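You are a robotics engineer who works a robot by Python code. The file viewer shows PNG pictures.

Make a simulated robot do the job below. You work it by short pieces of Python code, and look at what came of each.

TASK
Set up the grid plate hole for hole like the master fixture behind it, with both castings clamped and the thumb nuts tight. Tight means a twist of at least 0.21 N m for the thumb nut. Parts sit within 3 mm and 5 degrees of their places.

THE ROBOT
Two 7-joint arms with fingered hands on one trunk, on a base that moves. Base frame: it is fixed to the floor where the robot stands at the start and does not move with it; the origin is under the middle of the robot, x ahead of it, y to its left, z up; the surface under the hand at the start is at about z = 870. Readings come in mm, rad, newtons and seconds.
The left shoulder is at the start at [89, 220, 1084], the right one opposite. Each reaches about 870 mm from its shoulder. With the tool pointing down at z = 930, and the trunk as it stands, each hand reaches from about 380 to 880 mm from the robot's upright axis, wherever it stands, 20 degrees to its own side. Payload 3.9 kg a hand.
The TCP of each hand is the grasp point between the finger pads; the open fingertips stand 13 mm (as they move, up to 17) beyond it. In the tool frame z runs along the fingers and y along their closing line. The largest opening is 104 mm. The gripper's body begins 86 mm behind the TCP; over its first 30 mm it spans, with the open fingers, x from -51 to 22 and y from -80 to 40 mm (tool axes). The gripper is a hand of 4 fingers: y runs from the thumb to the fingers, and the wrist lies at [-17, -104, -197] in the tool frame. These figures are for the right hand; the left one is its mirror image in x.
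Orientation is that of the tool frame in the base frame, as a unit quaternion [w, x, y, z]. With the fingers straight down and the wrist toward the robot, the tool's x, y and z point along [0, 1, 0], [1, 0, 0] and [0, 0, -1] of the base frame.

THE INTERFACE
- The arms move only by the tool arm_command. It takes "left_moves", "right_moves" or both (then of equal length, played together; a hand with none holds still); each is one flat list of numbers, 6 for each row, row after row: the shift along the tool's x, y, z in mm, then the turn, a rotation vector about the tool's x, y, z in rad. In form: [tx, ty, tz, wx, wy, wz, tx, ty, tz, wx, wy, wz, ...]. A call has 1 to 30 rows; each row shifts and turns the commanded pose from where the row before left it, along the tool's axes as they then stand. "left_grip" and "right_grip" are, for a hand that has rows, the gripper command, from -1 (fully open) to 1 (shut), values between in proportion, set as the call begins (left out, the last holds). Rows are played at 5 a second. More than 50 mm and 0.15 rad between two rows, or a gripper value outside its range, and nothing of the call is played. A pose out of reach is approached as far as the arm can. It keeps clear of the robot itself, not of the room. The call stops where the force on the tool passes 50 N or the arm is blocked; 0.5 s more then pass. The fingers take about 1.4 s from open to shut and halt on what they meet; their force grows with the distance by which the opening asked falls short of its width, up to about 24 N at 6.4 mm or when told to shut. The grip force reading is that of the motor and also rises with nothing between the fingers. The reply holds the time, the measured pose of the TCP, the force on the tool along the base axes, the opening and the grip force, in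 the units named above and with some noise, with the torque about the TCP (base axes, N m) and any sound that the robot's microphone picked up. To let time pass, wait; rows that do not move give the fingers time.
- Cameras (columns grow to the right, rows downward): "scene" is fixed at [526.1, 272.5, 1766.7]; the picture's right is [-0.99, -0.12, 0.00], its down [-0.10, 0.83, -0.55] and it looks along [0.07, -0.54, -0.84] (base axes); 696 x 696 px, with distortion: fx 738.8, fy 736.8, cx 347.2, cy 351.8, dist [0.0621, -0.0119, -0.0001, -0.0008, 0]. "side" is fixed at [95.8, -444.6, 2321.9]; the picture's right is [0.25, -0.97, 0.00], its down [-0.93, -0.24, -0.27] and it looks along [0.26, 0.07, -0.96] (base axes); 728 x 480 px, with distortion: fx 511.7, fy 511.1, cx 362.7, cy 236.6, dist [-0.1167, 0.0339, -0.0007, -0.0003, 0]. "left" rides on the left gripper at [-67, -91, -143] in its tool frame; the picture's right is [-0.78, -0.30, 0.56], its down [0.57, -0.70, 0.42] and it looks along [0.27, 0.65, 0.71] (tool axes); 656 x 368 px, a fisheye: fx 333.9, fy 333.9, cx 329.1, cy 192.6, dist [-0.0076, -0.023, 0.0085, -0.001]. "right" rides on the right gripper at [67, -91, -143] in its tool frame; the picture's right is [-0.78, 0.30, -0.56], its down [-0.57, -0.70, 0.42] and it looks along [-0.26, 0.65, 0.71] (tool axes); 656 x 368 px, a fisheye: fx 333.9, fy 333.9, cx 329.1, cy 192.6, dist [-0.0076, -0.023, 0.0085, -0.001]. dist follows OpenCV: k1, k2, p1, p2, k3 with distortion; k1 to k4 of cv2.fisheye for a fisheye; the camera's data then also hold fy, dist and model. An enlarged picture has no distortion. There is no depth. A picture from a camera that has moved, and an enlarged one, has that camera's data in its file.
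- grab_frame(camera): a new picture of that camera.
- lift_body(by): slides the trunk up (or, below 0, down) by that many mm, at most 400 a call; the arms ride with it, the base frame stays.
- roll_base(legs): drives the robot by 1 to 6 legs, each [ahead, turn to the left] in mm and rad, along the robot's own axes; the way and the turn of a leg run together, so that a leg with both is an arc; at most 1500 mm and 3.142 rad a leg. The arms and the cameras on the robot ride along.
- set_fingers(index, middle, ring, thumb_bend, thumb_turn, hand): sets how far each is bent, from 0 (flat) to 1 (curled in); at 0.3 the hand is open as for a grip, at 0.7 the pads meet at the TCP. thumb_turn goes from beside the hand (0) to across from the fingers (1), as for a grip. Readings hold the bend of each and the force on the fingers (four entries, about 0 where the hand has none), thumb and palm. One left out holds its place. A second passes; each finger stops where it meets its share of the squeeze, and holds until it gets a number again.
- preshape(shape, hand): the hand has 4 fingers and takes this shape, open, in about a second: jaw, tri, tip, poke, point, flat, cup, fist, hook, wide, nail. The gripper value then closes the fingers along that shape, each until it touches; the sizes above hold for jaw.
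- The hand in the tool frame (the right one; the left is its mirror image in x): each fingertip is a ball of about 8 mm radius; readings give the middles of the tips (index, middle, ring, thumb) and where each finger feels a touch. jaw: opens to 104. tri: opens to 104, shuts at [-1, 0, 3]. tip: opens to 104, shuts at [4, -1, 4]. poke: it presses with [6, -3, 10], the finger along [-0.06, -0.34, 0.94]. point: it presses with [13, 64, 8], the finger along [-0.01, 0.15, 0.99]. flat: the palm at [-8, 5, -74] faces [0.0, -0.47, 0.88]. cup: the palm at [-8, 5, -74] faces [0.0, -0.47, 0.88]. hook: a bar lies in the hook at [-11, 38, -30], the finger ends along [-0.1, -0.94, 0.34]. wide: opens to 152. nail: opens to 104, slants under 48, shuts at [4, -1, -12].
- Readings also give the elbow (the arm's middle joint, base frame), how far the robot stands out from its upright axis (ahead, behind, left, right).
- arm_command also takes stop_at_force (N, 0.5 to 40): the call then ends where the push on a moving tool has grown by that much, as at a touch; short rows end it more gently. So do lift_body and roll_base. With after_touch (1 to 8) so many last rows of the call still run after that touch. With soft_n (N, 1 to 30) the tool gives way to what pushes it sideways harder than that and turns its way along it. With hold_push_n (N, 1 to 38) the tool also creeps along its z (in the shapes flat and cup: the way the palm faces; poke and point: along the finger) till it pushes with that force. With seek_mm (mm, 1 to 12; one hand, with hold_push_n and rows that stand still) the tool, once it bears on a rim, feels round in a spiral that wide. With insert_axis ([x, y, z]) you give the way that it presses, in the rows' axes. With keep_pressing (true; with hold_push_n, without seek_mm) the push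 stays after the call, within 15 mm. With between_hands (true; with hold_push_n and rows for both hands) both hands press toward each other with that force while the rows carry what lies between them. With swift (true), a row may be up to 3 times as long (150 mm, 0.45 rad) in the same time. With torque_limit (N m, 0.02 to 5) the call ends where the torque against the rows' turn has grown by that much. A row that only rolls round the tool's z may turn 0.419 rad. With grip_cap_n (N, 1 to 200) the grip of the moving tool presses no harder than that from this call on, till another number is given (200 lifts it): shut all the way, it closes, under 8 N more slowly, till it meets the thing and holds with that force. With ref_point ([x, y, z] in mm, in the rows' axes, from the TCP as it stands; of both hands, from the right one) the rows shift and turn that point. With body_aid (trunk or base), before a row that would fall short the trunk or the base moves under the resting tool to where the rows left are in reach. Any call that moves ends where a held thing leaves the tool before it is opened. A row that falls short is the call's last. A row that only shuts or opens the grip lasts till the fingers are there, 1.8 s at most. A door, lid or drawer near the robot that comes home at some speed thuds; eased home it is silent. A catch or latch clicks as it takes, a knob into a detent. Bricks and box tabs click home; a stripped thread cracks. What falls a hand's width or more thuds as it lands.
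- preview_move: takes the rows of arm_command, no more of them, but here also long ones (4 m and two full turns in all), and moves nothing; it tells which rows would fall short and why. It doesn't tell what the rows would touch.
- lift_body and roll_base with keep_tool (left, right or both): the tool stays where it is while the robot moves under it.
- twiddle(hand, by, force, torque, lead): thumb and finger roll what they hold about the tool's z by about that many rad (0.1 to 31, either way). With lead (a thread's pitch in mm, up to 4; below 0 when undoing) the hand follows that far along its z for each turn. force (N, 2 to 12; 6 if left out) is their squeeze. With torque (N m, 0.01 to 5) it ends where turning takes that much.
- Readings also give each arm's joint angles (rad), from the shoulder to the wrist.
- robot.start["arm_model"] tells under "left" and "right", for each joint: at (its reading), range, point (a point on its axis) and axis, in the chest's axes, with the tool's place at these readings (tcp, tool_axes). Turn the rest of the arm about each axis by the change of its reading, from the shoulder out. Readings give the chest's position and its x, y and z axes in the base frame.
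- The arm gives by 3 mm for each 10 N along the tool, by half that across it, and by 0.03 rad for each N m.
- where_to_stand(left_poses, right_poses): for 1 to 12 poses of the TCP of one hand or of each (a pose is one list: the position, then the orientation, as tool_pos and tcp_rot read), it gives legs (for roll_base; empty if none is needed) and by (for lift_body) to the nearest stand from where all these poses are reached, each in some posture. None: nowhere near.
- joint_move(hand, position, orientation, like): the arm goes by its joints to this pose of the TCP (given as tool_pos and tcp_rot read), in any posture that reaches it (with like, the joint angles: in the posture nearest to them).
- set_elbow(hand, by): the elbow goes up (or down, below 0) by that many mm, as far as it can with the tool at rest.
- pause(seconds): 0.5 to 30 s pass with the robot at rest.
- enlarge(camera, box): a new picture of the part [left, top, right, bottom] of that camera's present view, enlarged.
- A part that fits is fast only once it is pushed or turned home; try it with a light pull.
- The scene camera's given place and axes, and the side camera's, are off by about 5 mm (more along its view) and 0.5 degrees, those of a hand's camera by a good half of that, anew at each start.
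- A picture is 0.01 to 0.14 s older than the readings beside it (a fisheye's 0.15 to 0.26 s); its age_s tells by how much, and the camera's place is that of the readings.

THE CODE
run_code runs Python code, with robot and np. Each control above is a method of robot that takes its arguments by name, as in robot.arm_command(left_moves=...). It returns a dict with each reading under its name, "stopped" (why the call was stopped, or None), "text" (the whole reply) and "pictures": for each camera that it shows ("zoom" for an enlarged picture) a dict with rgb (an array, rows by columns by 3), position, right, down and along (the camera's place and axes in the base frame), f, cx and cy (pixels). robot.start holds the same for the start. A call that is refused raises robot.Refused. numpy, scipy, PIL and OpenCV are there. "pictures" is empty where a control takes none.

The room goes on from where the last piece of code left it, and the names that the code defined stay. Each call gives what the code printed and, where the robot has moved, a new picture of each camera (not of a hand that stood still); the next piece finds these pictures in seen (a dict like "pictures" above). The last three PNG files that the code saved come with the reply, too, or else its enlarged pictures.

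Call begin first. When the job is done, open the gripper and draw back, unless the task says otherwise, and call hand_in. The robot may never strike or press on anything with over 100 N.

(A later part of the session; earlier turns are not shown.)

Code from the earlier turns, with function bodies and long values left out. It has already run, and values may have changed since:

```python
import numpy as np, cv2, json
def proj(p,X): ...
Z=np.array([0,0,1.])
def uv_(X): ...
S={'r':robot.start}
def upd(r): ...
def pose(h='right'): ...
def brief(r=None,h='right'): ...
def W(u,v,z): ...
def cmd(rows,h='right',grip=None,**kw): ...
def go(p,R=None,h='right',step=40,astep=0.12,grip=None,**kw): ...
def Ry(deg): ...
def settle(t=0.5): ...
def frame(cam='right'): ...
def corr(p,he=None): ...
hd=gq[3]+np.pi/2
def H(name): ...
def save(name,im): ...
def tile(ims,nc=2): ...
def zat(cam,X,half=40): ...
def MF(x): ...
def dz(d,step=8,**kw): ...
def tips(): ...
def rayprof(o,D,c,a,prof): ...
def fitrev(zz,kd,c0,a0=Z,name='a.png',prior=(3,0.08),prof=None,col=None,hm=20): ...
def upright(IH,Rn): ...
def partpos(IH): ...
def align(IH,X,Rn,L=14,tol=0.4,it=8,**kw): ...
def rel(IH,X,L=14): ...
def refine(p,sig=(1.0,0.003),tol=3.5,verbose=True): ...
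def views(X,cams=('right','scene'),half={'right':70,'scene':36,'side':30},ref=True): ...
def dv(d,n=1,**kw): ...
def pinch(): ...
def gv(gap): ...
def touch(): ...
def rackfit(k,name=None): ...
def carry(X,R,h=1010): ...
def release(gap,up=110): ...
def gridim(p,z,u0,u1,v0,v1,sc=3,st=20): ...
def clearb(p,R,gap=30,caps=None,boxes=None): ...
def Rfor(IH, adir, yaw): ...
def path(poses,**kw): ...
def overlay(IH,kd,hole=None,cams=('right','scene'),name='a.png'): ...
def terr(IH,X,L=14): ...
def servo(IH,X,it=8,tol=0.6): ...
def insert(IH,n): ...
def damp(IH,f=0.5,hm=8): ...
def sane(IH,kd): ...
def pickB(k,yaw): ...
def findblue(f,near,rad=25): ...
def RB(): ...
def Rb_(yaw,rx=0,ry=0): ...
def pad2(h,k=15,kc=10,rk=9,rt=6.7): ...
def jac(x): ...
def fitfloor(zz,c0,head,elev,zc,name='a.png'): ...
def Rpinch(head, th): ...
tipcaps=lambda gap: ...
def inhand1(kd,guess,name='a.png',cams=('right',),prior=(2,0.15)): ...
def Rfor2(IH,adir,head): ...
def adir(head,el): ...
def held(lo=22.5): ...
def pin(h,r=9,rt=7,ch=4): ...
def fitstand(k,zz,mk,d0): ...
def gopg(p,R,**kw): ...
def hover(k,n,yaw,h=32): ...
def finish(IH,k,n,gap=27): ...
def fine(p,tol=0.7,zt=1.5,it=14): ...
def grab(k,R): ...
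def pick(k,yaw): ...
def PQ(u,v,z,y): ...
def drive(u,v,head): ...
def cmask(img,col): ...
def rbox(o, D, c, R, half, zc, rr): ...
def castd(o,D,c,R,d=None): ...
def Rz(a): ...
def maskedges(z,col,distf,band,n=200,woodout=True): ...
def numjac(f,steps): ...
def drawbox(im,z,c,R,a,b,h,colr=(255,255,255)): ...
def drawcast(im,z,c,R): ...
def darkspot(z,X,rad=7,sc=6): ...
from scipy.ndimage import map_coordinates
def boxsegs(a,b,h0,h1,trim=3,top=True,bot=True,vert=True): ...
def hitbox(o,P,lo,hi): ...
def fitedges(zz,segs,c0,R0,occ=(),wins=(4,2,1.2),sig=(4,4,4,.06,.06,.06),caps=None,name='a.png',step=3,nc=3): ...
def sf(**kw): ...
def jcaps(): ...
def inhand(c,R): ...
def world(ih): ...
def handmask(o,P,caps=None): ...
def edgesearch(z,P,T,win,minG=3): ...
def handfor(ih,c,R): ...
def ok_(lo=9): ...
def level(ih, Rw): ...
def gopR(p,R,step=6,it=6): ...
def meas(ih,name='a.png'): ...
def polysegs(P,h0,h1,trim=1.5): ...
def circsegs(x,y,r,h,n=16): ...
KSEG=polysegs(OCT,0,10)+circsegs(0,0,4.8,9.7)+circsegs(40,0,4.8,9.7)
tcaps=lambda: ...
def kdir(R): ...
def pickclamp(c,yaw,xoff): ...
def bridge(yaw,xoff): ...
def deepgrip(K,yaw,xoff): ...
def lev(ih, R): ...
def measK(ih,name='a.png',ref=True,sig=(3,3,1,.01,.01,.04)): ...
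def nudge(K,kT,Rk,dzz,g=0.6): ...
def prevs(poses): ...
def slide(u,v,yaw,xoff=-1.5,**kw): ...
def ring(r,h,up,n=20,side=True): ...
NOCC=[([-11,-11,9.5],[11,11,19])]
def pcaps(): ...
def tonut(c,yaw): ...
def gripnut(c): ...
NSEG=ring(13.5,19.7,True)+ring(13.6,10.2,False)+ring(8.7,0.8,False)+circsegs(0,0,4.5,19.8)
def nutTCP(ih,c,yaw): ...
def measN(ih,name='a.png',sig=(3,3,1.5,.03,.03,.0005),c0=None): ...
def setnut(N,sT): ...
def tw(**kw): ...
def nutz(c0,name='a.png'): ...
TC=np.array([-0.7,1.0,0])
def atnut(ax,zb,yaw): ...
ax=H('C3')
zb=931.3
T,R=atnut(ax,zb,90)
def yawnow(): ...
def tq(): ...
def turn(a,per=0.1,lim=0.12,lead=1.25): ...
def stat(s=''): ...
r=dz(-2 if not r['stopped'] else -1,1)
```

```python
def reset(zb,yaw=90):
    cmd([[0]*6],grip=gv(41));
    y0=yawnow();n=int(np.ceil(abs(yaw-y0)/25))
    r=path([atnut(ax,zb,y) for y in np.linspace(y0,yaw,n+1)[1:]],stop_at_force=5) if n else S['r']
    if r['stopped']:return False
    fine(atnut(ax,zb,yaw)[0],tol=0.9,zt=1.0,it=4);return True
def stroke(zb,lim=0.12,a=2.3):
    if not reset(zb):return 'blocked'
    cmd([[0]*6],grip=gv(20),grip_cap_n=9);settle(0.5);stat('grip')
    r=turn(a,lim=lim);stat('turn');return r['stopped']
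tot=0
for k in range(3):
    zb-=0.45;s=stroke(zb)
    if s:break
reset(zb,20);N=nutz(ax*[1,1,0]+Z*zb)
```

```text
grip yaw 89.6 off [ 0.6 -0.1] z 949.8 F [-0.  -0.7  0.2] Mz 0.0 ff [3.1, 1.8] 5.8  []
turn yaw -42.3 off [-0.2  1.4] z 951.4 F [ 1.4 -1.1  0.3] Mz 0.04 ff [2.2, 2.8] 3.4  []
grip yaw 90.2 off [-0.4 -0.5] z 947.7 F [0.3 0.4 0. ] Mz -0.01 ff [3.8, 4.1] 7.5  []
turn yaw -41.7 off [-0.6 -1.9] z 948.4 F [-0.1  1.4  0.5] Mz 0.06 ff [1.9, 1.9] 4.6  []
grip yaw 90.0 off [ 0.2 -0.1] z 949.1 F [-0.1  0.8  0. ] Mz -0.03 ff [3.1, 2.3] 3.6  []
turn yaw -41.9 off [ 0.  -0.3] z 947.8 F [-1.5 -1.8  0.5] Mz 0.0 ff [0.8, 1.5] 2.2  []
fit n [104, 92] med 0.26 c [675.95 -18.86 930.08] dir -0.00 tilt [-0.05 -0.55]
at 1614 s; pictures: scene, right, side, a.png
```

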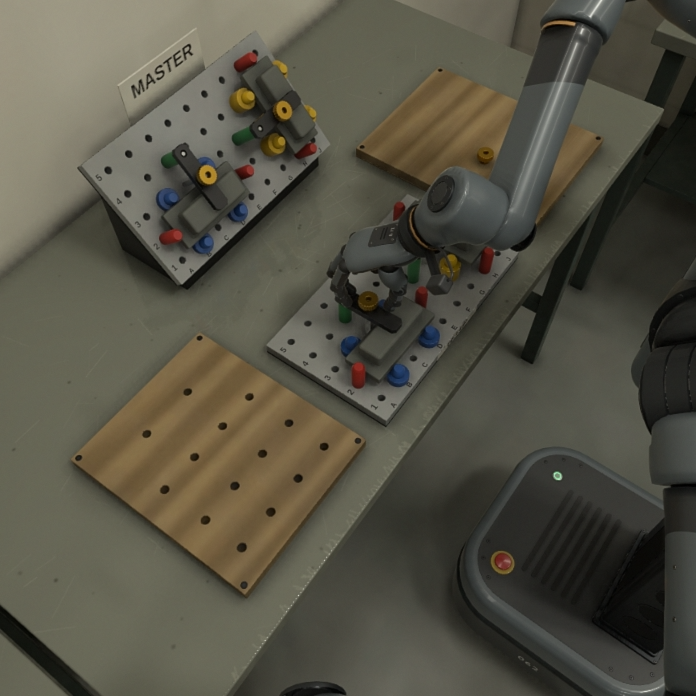

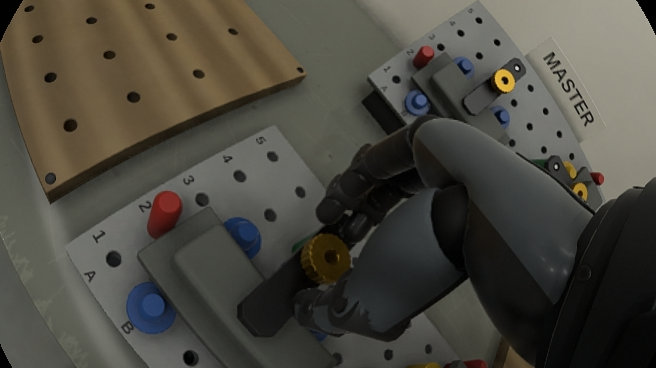

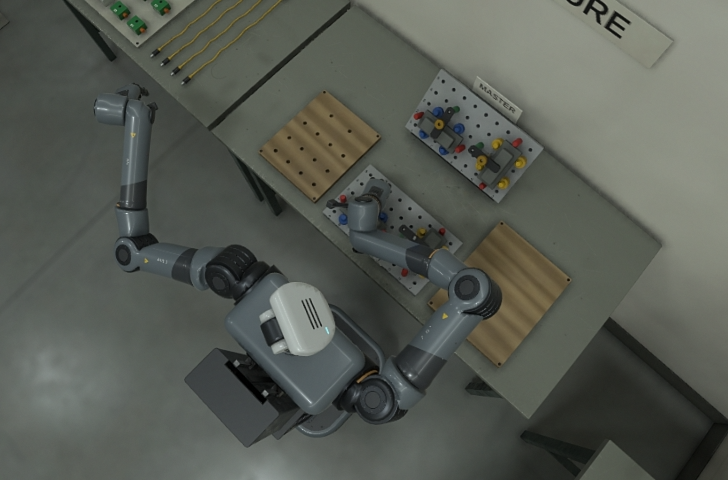

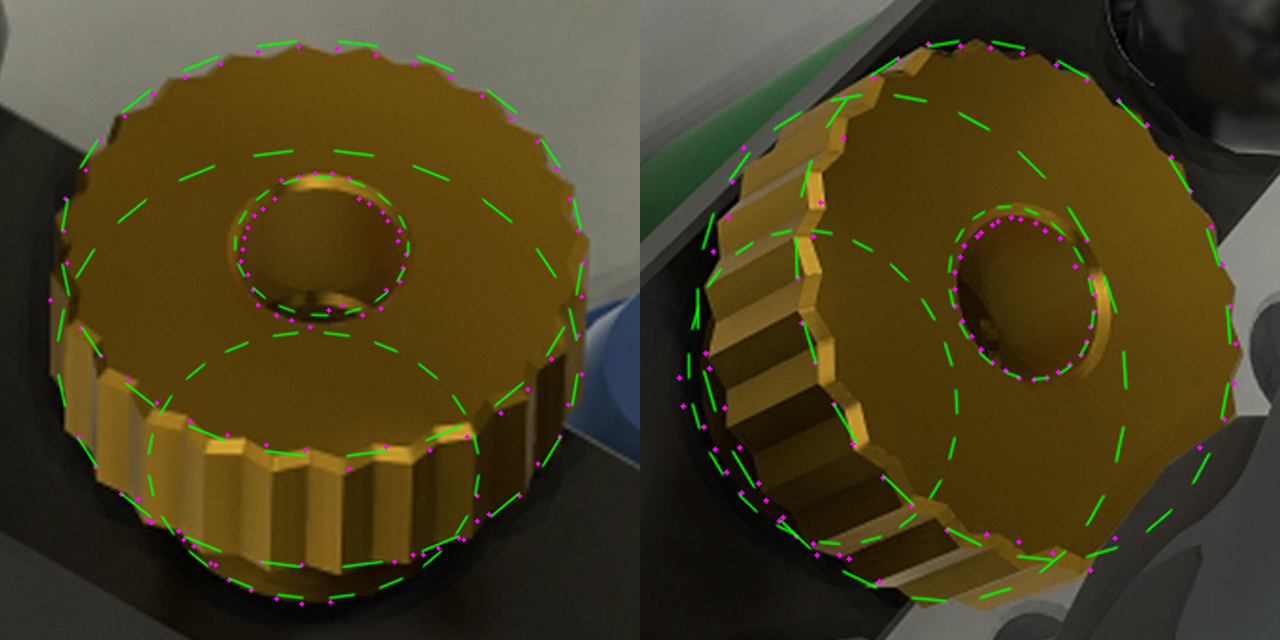

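```python
def stroke(zb,lim=0.12,a=2.3):
    if not reset(zb):return 'blocked'
    cmd([[0]*6],grip=gv(15),grip_cap_n=12);settle(0.5);stat('grip')
    r=turn(a,lim=lim);stat('turn');return r['stopped']
zb=930.1
for k in range(4):
    s=stroke(zb);zb=max(927.9,zb-0.45)
    if s:break
print(s)
reset(zb,20);N=nutz(ax*[1,1,0]+Z*zb);print(S['r']['right_joint angles'],S['r']['right_elbow'])
```

```text
grip yaw 90.4 off [-0.5 -0.5] z 948.0 F [-0.3 -0.5 -0.2] Mz 0.04 ff [5.7, 4.2] 10.1  []
turn yaw -41.5 off [-0.5  0.3] z 947.3 F [-2.5 -2.7  0.5] Mz 0.03 ff [4.7, 5.3] 9.2  []
grip yaw 90.0 off [-0.6 -0.1] z 948.0 F [-0.7  1.  -0. ] Mz 0.02 ff [4.6, 5.1] 9.0  []
turn yaw -41.7 off [-0.5 -1.2] z 947.9 F [-1.9  0.6 -0.2] Mz 0.01 ff [4.4, 4.2] 9.9  []
grip yaw 89.6 off [-0.  -0.8] z 947.5 F [-0.4 -1.8 -0.5] Mz -0.01 ff [5.0, 3.6] 10.2  []
turn yaw -42.2 off [-1.  -0.7] z 946.8 F [-2.4 -3.6  0.1] Mz -0.01 ff [5.4, 5.2] 9.5  []
grip yaw 90.1 off [1.  0.3] z 948.5 F [ 0.3 -2.1 -0. ] Mz 0.0 ff [4.3, 3.3] 9.4  []
turn yaw -41.9 off [-0.8  0.2] z 948.1 F [-2.  -2.4  0.6] Mz 0.0 ff [5.4, 4.8] 9.0  []
None
fit n [100, 93] med 0.26 c [676.15 -18.95 928.11] dir -0.00 tilt [-0.29 -0.53]
[1.901, 0.459, -1.831, 1.993, 0.949, -1.009, 1.869] [318.1, -613.1, 1299.6]
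at 1673 s; pictures: scene, side, a.png
```

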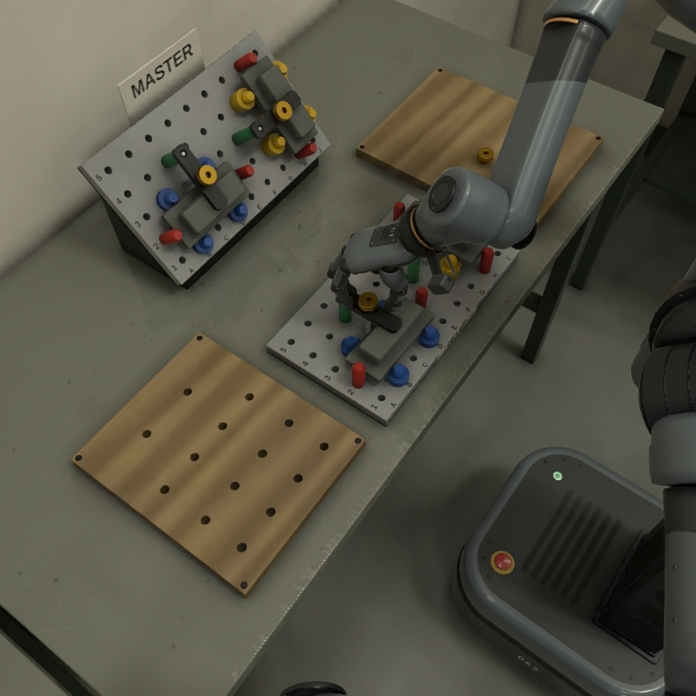

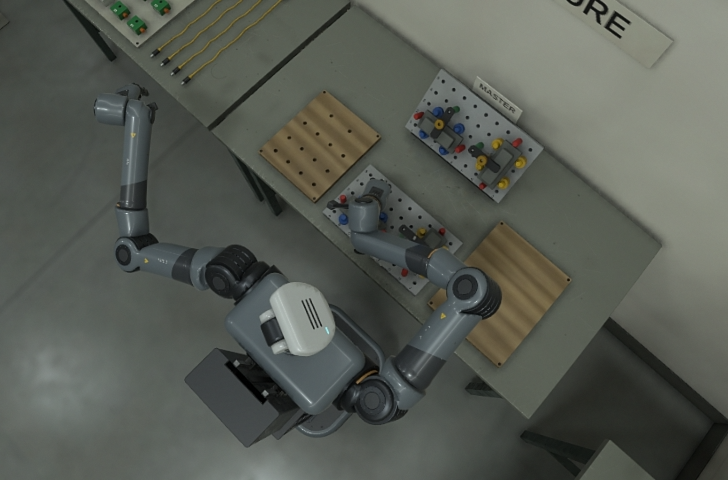

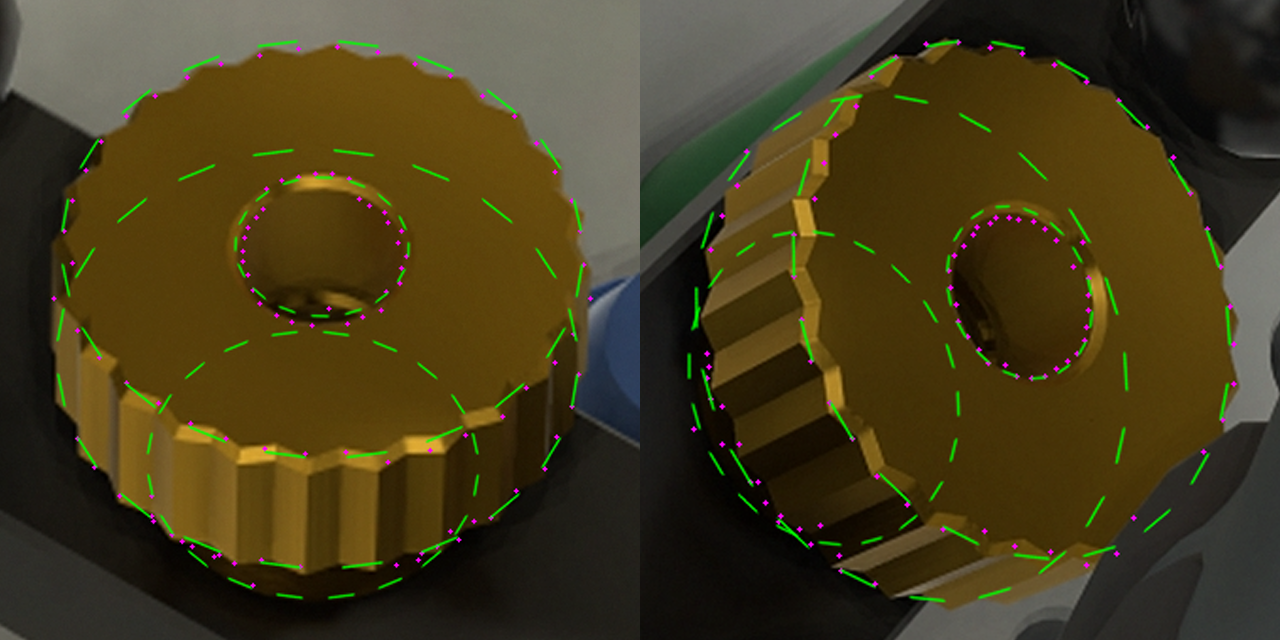

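```python
def mz(n=4):
    v=[]
    for k in range(n):
        r=upd(robot.pause(seconds=0.5));p,R=pose();d=(ax-p)/1000;F=np.array(r['right_mean force'])
        v.append(r['right_moment'][2]-np.cross(d*[1,1,0],F)[2])
    return float(np.mean(v))
def seat(zb,maxs=3):
    for s in range(maxs):
        if not reset(zb):return 'blocked'
        cmd([[0]*6],grip=gv(12),grip_cap_n=18);settle(0.5);m0=mz();stat('grip m0 %.3f'%m0)
        while yawnow()>-25:
            r=turn(0.3,per=0.05,lim=0.1);st=r['stopped'];m=mz(2);stat('m %.3f %s'%(m,(st or '')[:80]))
            if st or m>0.1:return 'seated'
    return None
print(seat(927.9))
```

```text
grip m0 -0.017 yaw 89.9 off [ 0.4 -0.8] z 945.8 F [-1.3 -2.3 -0. ] Mz 0.01 ff [8.0, 6.5] 15.8  []
m 0.038  yaw 72.7 off [ 0.4 -0.5] z 947.0 F [-2.6 -2.3 -0. ] Mz 0.04 ff [8.3, 6.3] 16.2  []
m 0.001  yaw 55.9 off [-1.7 -0.4] z 946.7 F [-1.3 -0.6 -0.1] Mz 0.02 ff [5.9, 4.4] 10.3  []
m 0.012  yaw 38.8 off [-1.6 -0.8] z 946.3 F [-1.9  0.8  0. ] Mz 0.02 ff [7.2, 4.8] 12.0  []
m 0.028  yaw 21.2 off [-1.6 -0.7] z 946.6 F [-2.2  0.5  0.6] Mz 0.02 ff [8.0, 5.9] 14.9  []
m 0.057  yaw 4.5 off [-1.5 -1. ] z 946.3 F [-2.   0.9  0.4] Mz 0.05 ff [8.3, 6.5] 15.6  []
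m 0.045  yaw -12.7 off [0.  0.8] z 946.2 F [-2.3 -1.4 -1.5] Mz 0.02 ff [7.5, 7.3] 15.2  []
m 0.132  yaw -30.0 off [-0.1  0.6] z 946.2 F [-0.6 -1.8 -0. ] Mz 0.13 ff [8.3, 7.4] 14.6  []
seated
at 1700 s; pictures: scene, right, side
```

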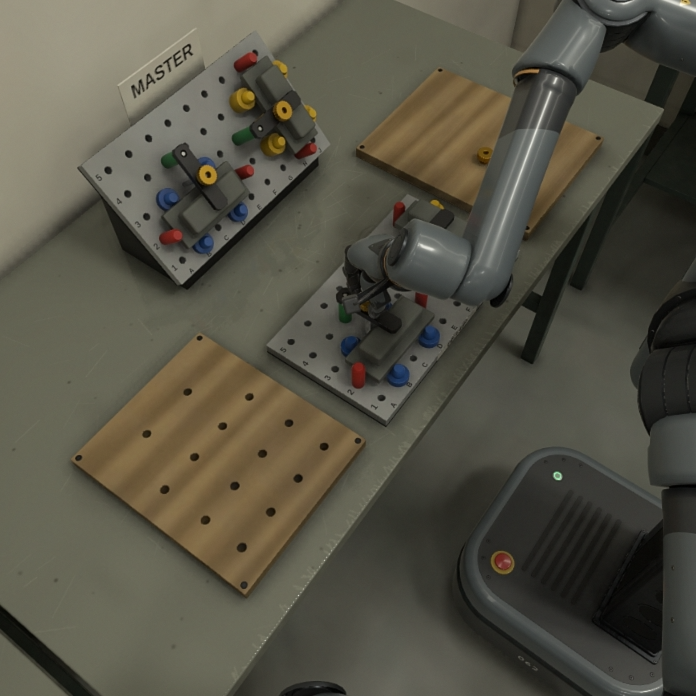

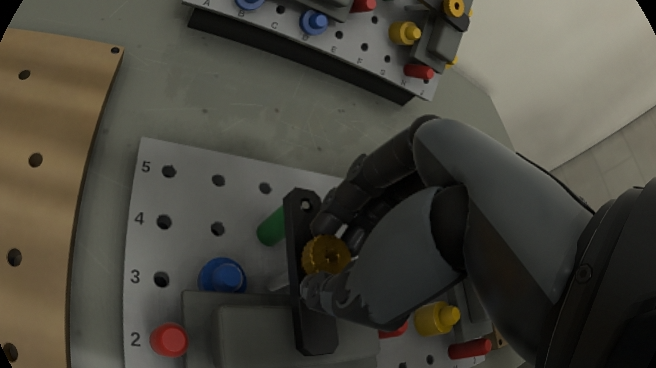

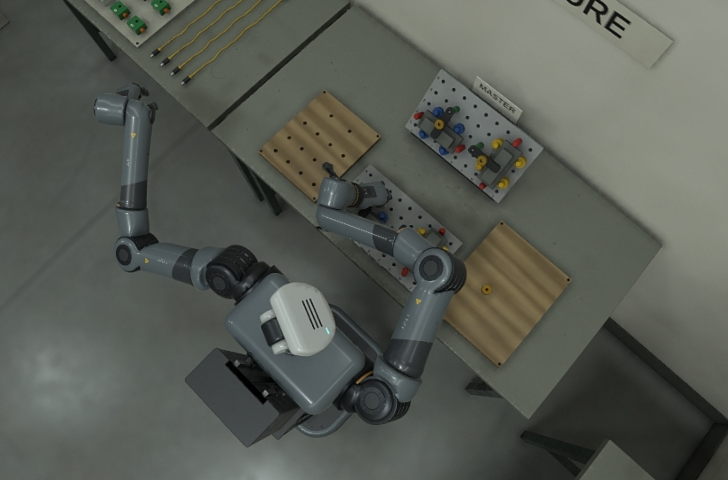

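```python
def tighten(zb,goal=0.31,yaw=70):
    if not reset(zb,yaw):return 'blocked'
    mo=mz(4)
    cmd([[0]*6],grip=gv(10),grip_cap_n=22);settle(0.5);m0=mz();stat('open %.3f grip %.3f'%(mo,m0))
    while yawnow()>-30:
        r=turn(0.1,per=0.035,lim=0.25,lead=1.0);st=r['stopped'];m=mz(3);stat('m %.3f %s'%(m,(st or '')[:80]))
        if m>goal:
            m=mz(8);print('held %.3f'%m);touch()
            if m>goal-0.02:return m
        if S['r']['right_grip_force']<8:return 'slip'
print(tighten(927.9))
```

```text
open 0.005 grip 0.031 yaw 70.3 off [-0.5 -0.1] z 945.9 F [-0.1  1.   0.1] Mz 0.05 ff [12.7, 10.0] 20.6  []
m 0.088  yaw 64.4 off [0.3 0.4] z 946.9 F [-2.4  1.6 -0. ] Mz 0.07 ff [13.0, 10.9] 21.2  []
m 0.154  yaw 58.6 off [-0.5  1.2] z 946.3 F [-1.4  1.7  0.4] Mz 0.13 ff [13.2, 10.2] 20.2  []
m 0.152  yaw 52.9 off [-0.3  1.2] z 946.3 F [-2.   1.8 -0.3] Mz 0.14 ff [13.2, 9.4] 20.5  []
m 0.160  yaw 47.3 off [-0.1  0.9] z 946.2 F [-1.8  1.5  0.2] Mz 0.19 ff [13.8, 8.9] 20.9  []
m 0.149  yaw 41.8 off [-0.1  0.8] z 946.2 F [-1.6  1.5  0. ] Mz 0.15 ff [13.3, 8.8] 20.7  []
m 0.157  yaw 36.0 off [0.9 0.2] z 946.3 F [-0.8 -0.3  0.3] Mz 0.14 ff [12.5, 9.7] 21.1  []
m 0.187  yaw 30.4 off [1.3 0.2] z 946.3 F [ 0.3  0.6 -0. ] Mz 0.18 ff [13.7, 8.6] 20.7  []
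m 0.199  yaw 24.6 off [1.2 0.1] z 946.3 F [1.6 0.9 0.7] Mz 0.21 ff [14.1, 9.3] 19.9  []
m 0.204  yaw 18.8 off [0.4 0.2] z 946.0 F [-0.2 -1.   0.1] Mz 0.2 ff [13.1, 8.8] 21.2  []
m 0.190  yaw 12.9 off [ 0.7 -0. ] z 945.8 F [-1.4  1.2  0.2] Mz 0.18 ff [13.4, 8.9] 21.4  []
m 0.269  yaw 7.4 off [ 0.4 -0.3] z 946.0 F [1.6 0.5 0.4] Mz 0.23 ff [14.3, 10.2] 20.4  []
m 0.230  yaw 1.8 off [ 0.4 -0.1] z 946.0 F [-0.1 -0.7 -0.2] Mz 0.22 ff [13.2, 10.3] 21.1  []
m 0.177  yaw -4.2 off [1.2 0.7] z 945.7 F [-0.1  1.6  0.1] Mz 0.12 ff [12.1, 13.3] 20.6  []
m 0.041  yaw -10.2 off [1.3 2.2] z 946.5 F [ 0.6  4.  -0. ] Mz 0.06 ff [10.8, 15.3] 23.1  []
m 0.098  yaw -15.6 off [1.  2.6] z 946.1 F [2.  6.5 0.1] Mz 0.11 ff [10.1, 14.2] 20.3  []
m 0.254  yaw -20.9 off [1.4 2.7] z 946.5 F [1.7 5.4 0.2] Mz 0.28 ff [12.4, 12.9] 19.8  []
m 0.166  yaw -26.9 off [2.7 4.8] z 945.5 F [ 4.   6.8 -0.1] Mz 0.18 ff [8.9, 15.4] 19.3  []
m 0.175  yaw -32.6 off [2.3 3.6] z 947.0 F [4.6 9.4 0.3] Mz 0.19 ff [9.0, 16.1] 21.3  []
None
at 1758 s; pictures: scene, right, side
```

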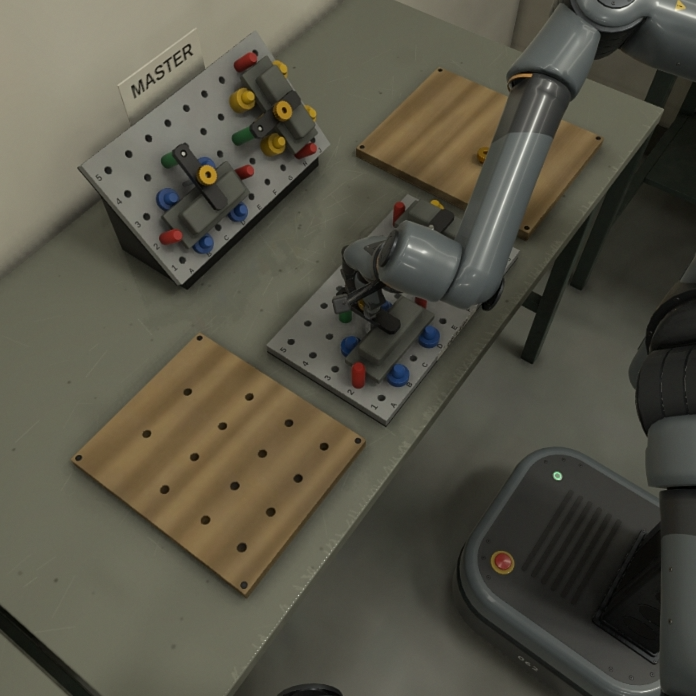

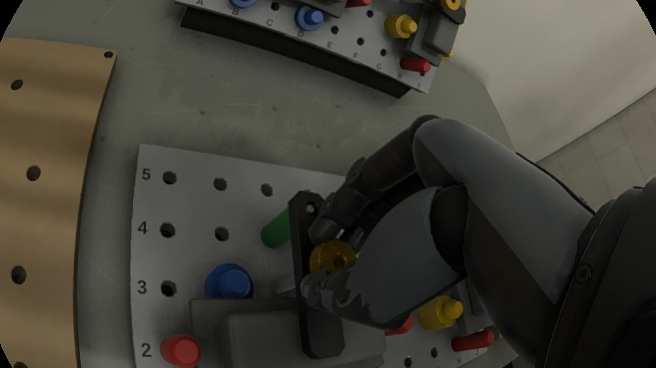

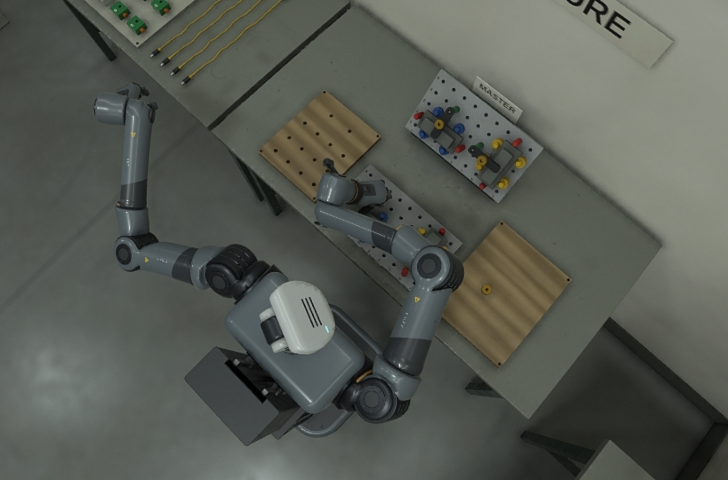

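```python
tips();touch();z0=zat('right',ax+Z*73,55)
cmd([[0]*6],grip=gv(42));settle();stat('open')
reset(927.9,20);N=nutz(ax*[1,1,0]+Z*927.9)
save('b.png',np.clip(z0['rgb']*1.6,0,255).astype(np.uint8))
zz=[zat('scene',H('C3')+49*Z,48),zat('side',H('C3')+49*Z,30)]
KAf=fitedges(zz,KSEG,H('C3')+48*Z,Rz(0),wins=(2,1.2),step=2,caps=tcaps(),sig=(3,3,2,.03,.03,.04),name='c.png')
```

```text
[[7.8, 13.5, 2.7], [-10.2, 17.9, 3.7], [-30.2, -3.8, -64.4], [-1.0, -17.5, 2.6]]
['right_touch: [[3.5, 10.3, 3.1], [-9.8, 13.9, 3.6], -, [-3.3, -12.9, 2.6]]']
open yaw -32.2 off [1.8 3.7] z 946.8 F [ 0.1  0.3 -0.3] Mz 0.0 ff [0.1, 0.1] 0.1  []
fit n [102, 96] med 0.27 c [675.96 -18.92 928.  ] dir -0.00 tilt [-0.05 -0.37]
fit n [141, 9] med 0.30 c [675.66 -18.14 917.92] dir -2.10 tilt [-1.04 -0.66]
at 1767 s; pictures: scene, right, side, a.png, b.png, c.png
```

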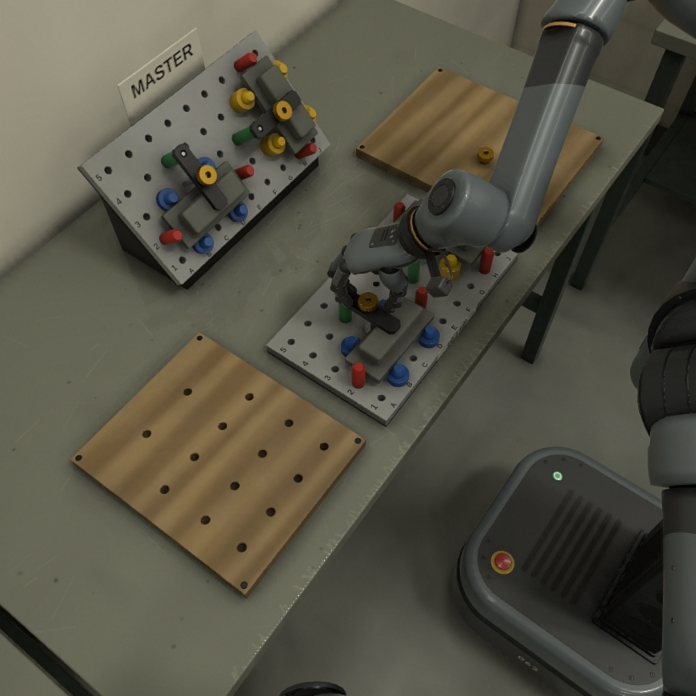

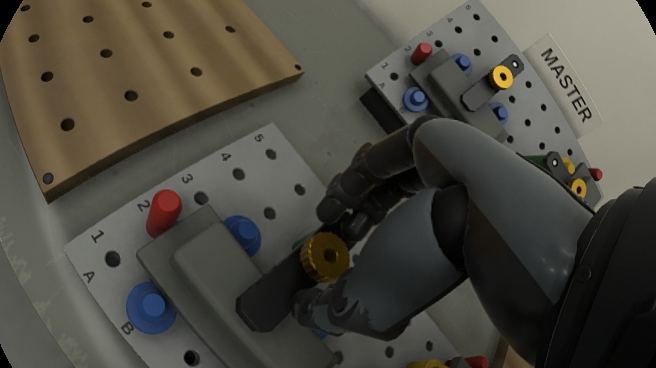

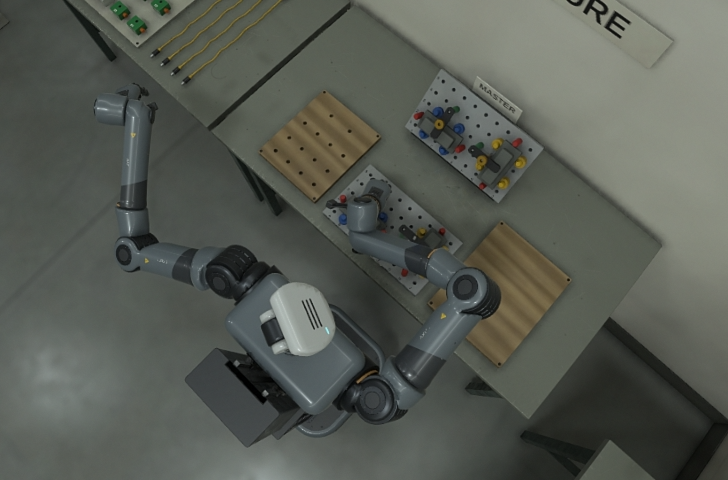

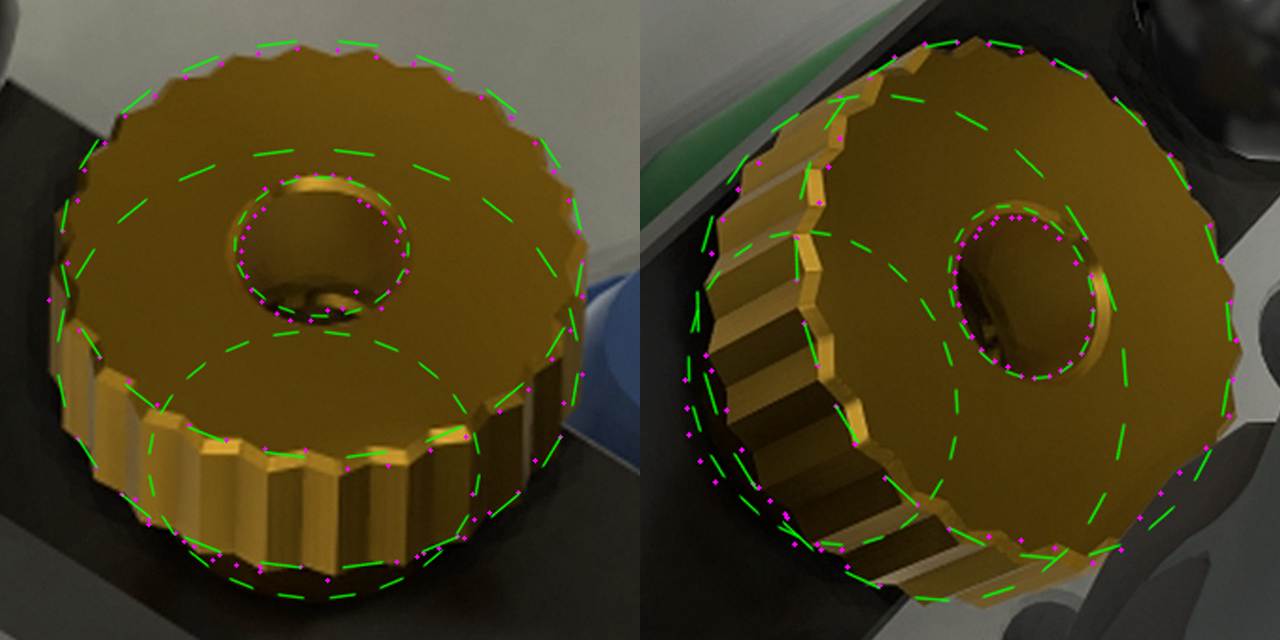

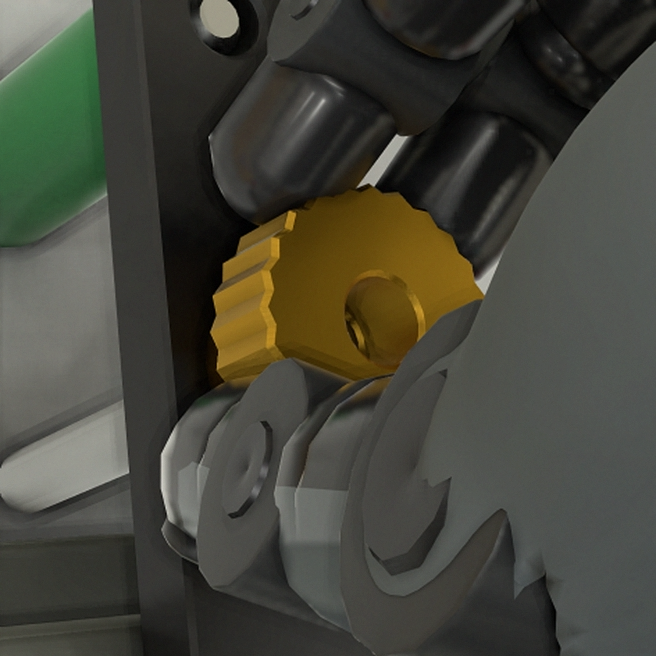

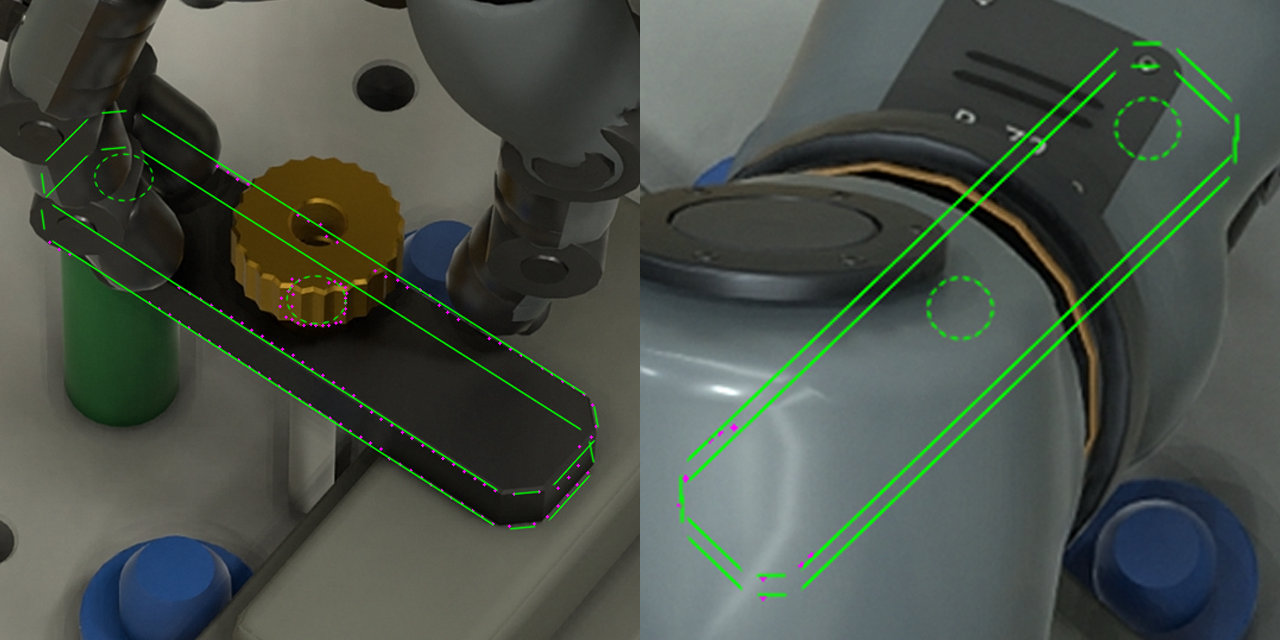

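```python
def knurl(zb,show=None):
    c=ax*[1,1,0]+Z*zb;z=zat('scene',c+14*Z,14);d=z['position']-c;a0=np.arctan2(d[1],d[0])
    A=a0+np.radians(np.arange(-45,45,0.25));g=z['rgb'].astype(np.float32)[...,0];v=0
    for h in(13,14,15,16,17):
        q=proj(z,c+np.c_[13.7*np.cos(A),13.7*np.sin(A),np.full(len(A),h)]);v=v+map_coordinates(g,[q[:,1],q[:,0]],order=1)
    from scipy.ndimage import uniform_filter1d
    v=v/uniform_filter1d(v,60)-1;w=np.hanning(len(A))
    if show:print([(n,round(abs((v*w*np.exp(-1j*n*A)).sum()),1)) for n in range(18,31,2)])
    s=(v*w*np.exp(-1j*24*(A-a0))).sum();return -np.degrees(np.angle(s))/24,abs(s),z
ph,amp,z=knurl(927.9,True);print(ph,amp)
def track(zb,y0=38,y1=-8,step=0.06,ask=8,cap=200,goal=0.30):
    if not reset(zb,y0):return 'blocked'
    ph,amp,z=knurl(zb);tot=0;print('start amp %.1f'%amp);ims=[z['rgb']]
    cmd([[0]*6],grip=gv(ask),grip_cap_n=cap);settle(0.5);best=0;log=[]
    for k in range(30):
        if k:r=turn(step,per=0.03,lim=0.3,lead=1.0)
        m=mz(3);p2,amp,z=knurl(zb);tot+=(p2-ph+7.5)%15-7.5;ph=p2;log.append((yawnow(),tot,m))
        stat('nut %.1f amp %.0f m %.3f'%(tot,amp,m))
        p,R=pose()
        if m>goal or yawnow()<y1 or np.linalg.norm((p+R@TC-ax)[:2])>3 or (best>0.15 and m<best-0.09):break
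        best=max(best,m)
    ims.append(z['rgb']);save('a.png',tile(ims,2));tips();touch();return log
L=track(927.9)
```

```text
[(18, np.float64(10.4)), (20, np.float64(16.4)), (22, np.float64(21.9)), (24, np.float64(24.9)), (26, np.float64(23.6)), (28, np.float64(18.4)), (30, np.float64(11.6))]
2.0451770911428766 24.873864871195952
start amp 22.8
nut 0.0 amp 22 m 0.046 yaw 37.9 off [-0.8 -1. ] z 946.8 F [-2.2 -2.1 -0. ] Mz 0.06 ff [10.1, 9.9] 21.3  []
nut -0.3 amp 22 m 0.119 yaw 34.6 off [-1.  -0.8] z 946.9 F [-0.9 -1.5 -0.4] Mz 0.12 ff [11.3, 9.3] 21.4  []
nut -1.3 amp 24 m 0.195 yaw 31.6 off [-0.9 -0.7] z 947.1 F [-2.  -2.4  0.5] Mz 0.18 ff [12.1, 9.0] 23.2  []
nut -2.0 amp 25 m 0.144 yaw 28.1 off [-1.3  0.3] z 946.9 F [-2.8  2.6 -2.2] Mz 0.12 ff [10.9, 11.2] 20.7  []
nut -2.3 amp 25 m 0.145 yaw 24.6 off [-2.4  0.4] z 947.0 F [-2.9  2.7 -2. ] Mz 0.12 ff [11.4, 11.5] 20.7  []
nut -3.3 amp 26 m 0.180 yaw 21.4 off [-2.3  0.5] z 947.0 F [-3.2  4.4 -2.2] Mz 0.23 ff [13.1, 10.9] 20.7  []
nut -5.2 amp 28 m 0.228 yaw 18.2 off [-2.3  0.7] z 947.0 F [-3.2  3.7 -2.7] Mz 0.21 ff [12.8, 11.2] 21.3  []
nut -7.5 amp 30 m 0.275 yaw 14.8 off [-0.6  1.2] z 946.1 F [-2.   2.8 -0.6] Mz 0.25 ff [12.6, 10.7] 20.9  []
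nut -10.0 amp 30 m 0.292 yaw 11.4 off [-0.5  1.2] z 946.2 F [-2.5  3.  -0.6] Mz 0.29 ff [12.2, 10.7] 21.3  []
nut -12.3 amp 30 m 0.270 yaw 7.8 off [-0.4  1.3] z 946.4 F [-2.6  2.6 -2. ] Mz 0.26 ff [11.7, 10.6] 21.9  []
nut -14.5 amp 30 m 0.310 yaw 4.4 off [-0.2  1. ] z 946.3 F [-2.   2.5  0. ] Mz 0.29 ff [11.6, 9.8] 21.5  []
[[8.4, 16.5, 3.3], [-11.1, 17.7, 4.5], [-30.3, -3.3, -63.8], [0.5, -18.1, 3.0]]
['right_touch: [[5.7, 12.7, 3.3], [-8.7, 13.5, 3.8], -, [0.4, -12.7, 2.9]]']
at 1795 s; pictures: scene, right, side, a.png
```

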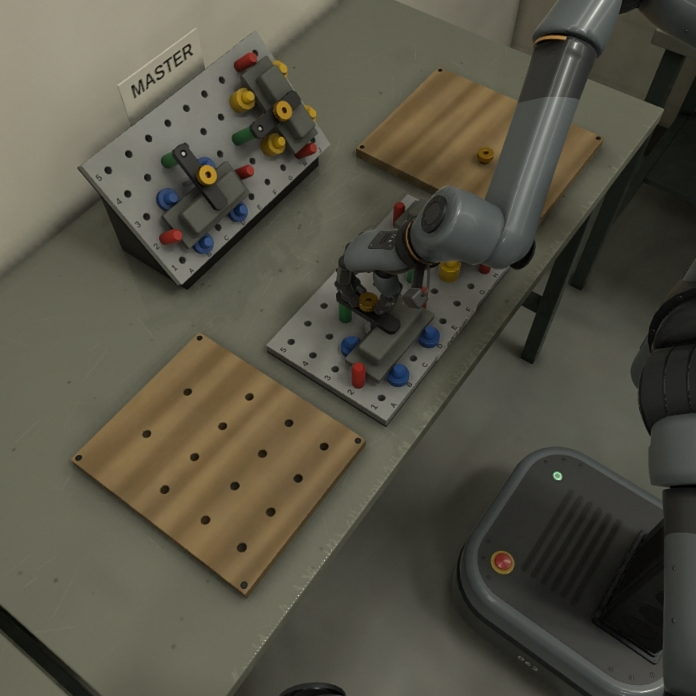

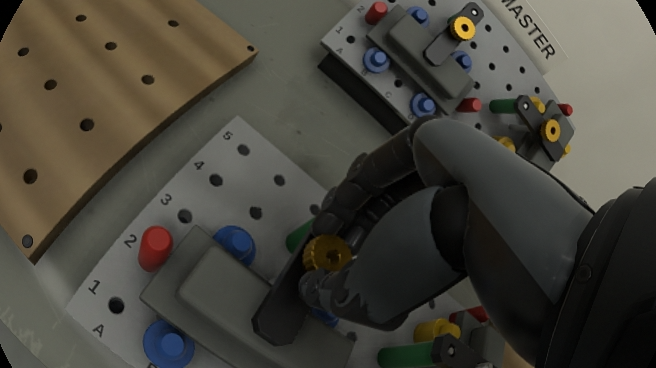

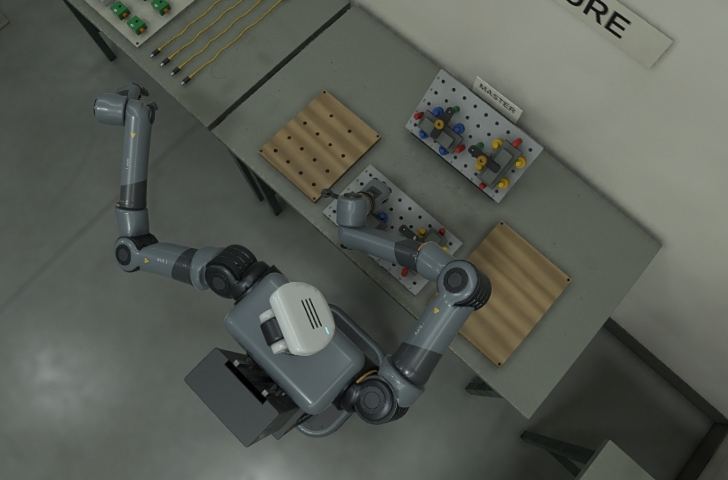

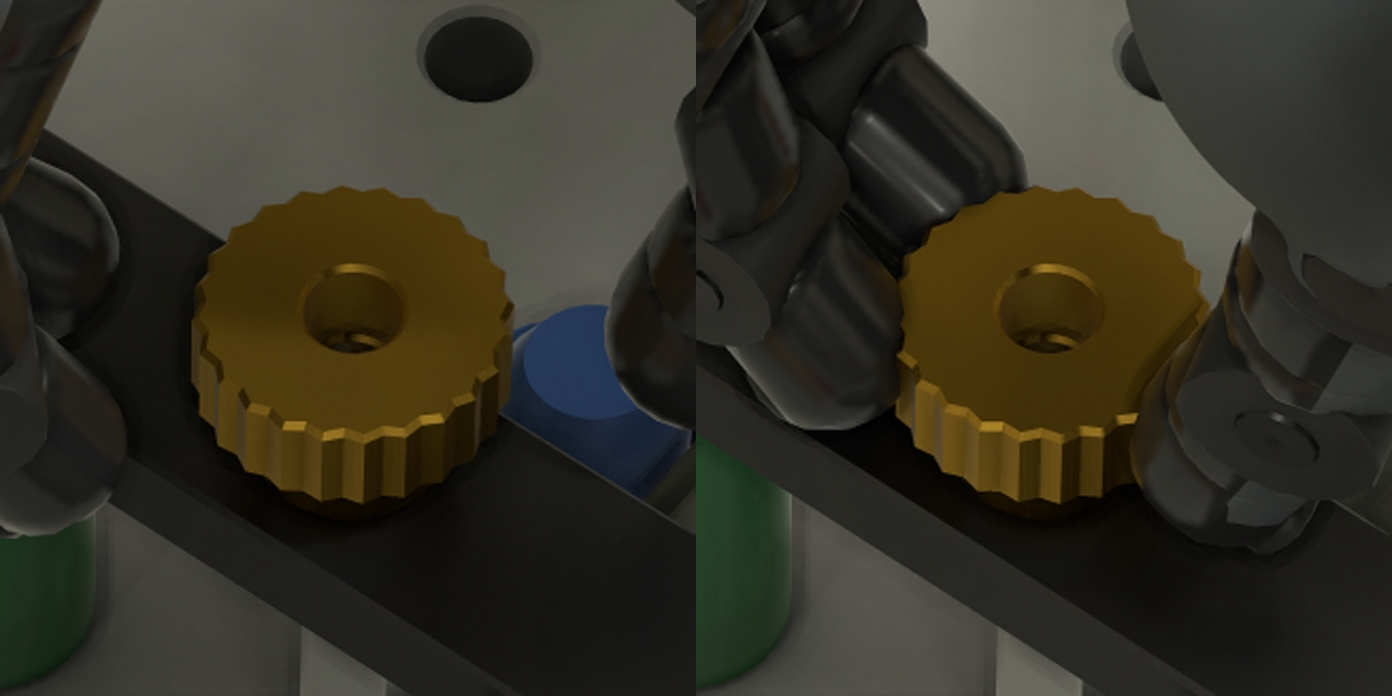

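```python
ph0=knurl(927.9)[0];r=turn(0.05,per=0.025,lim=0.3,lead=1.0);m=mz(8);ph1=knurl(927.9)[0];stat('m %.3f nut %.1f'%(m,(ph1-ph0+7.5)%15-7.5))
cmd([[0]*6],grip=gv(42));m=mz(6);ph2=knurl(927.9)[0];stat('open m %.3f nut %.1f'%(m,(ph2-ph1+7.5)%15-7.5))
r=dz(30,6,stop_at_force=4);print(r['stopped']);dz(45,25)
PHC=knurl(927.9)[0];print(PHC,ph2)
go(W(716,-424,1010),Ry(20));brief()
```

```text
m 0.024 nut -0.3 yaw 1.1 off [-0.5  3.1] z 946.3 F [-2.   7.5  0.1] Mz -0.07 ff [7.7, 14.6] 23.5  []
open m -0.010 nut 0.4 yaw 0.5 off [-1.4  3.6] z 947.0 F [-0.1 -0.1  0.3] Mz -0.03 ff [0.0, 0.0] 0.0  []
None
2.849670684505116 2.752195563312821
t 1811.2 uvz [ 718.04 -421.76 1009.5 ] yaw 20.2 F [ 0.24 -0.44  0.1 ] gap 42.7 gf 0.1 ff [0.0, 0.0, 0.1, 0.0, 0.0, 0.0] stop None
at 1811 s; pictures: scene, right, side, 2776_zoom.png, 2785_zoom.png, 2789_zoom.png
```

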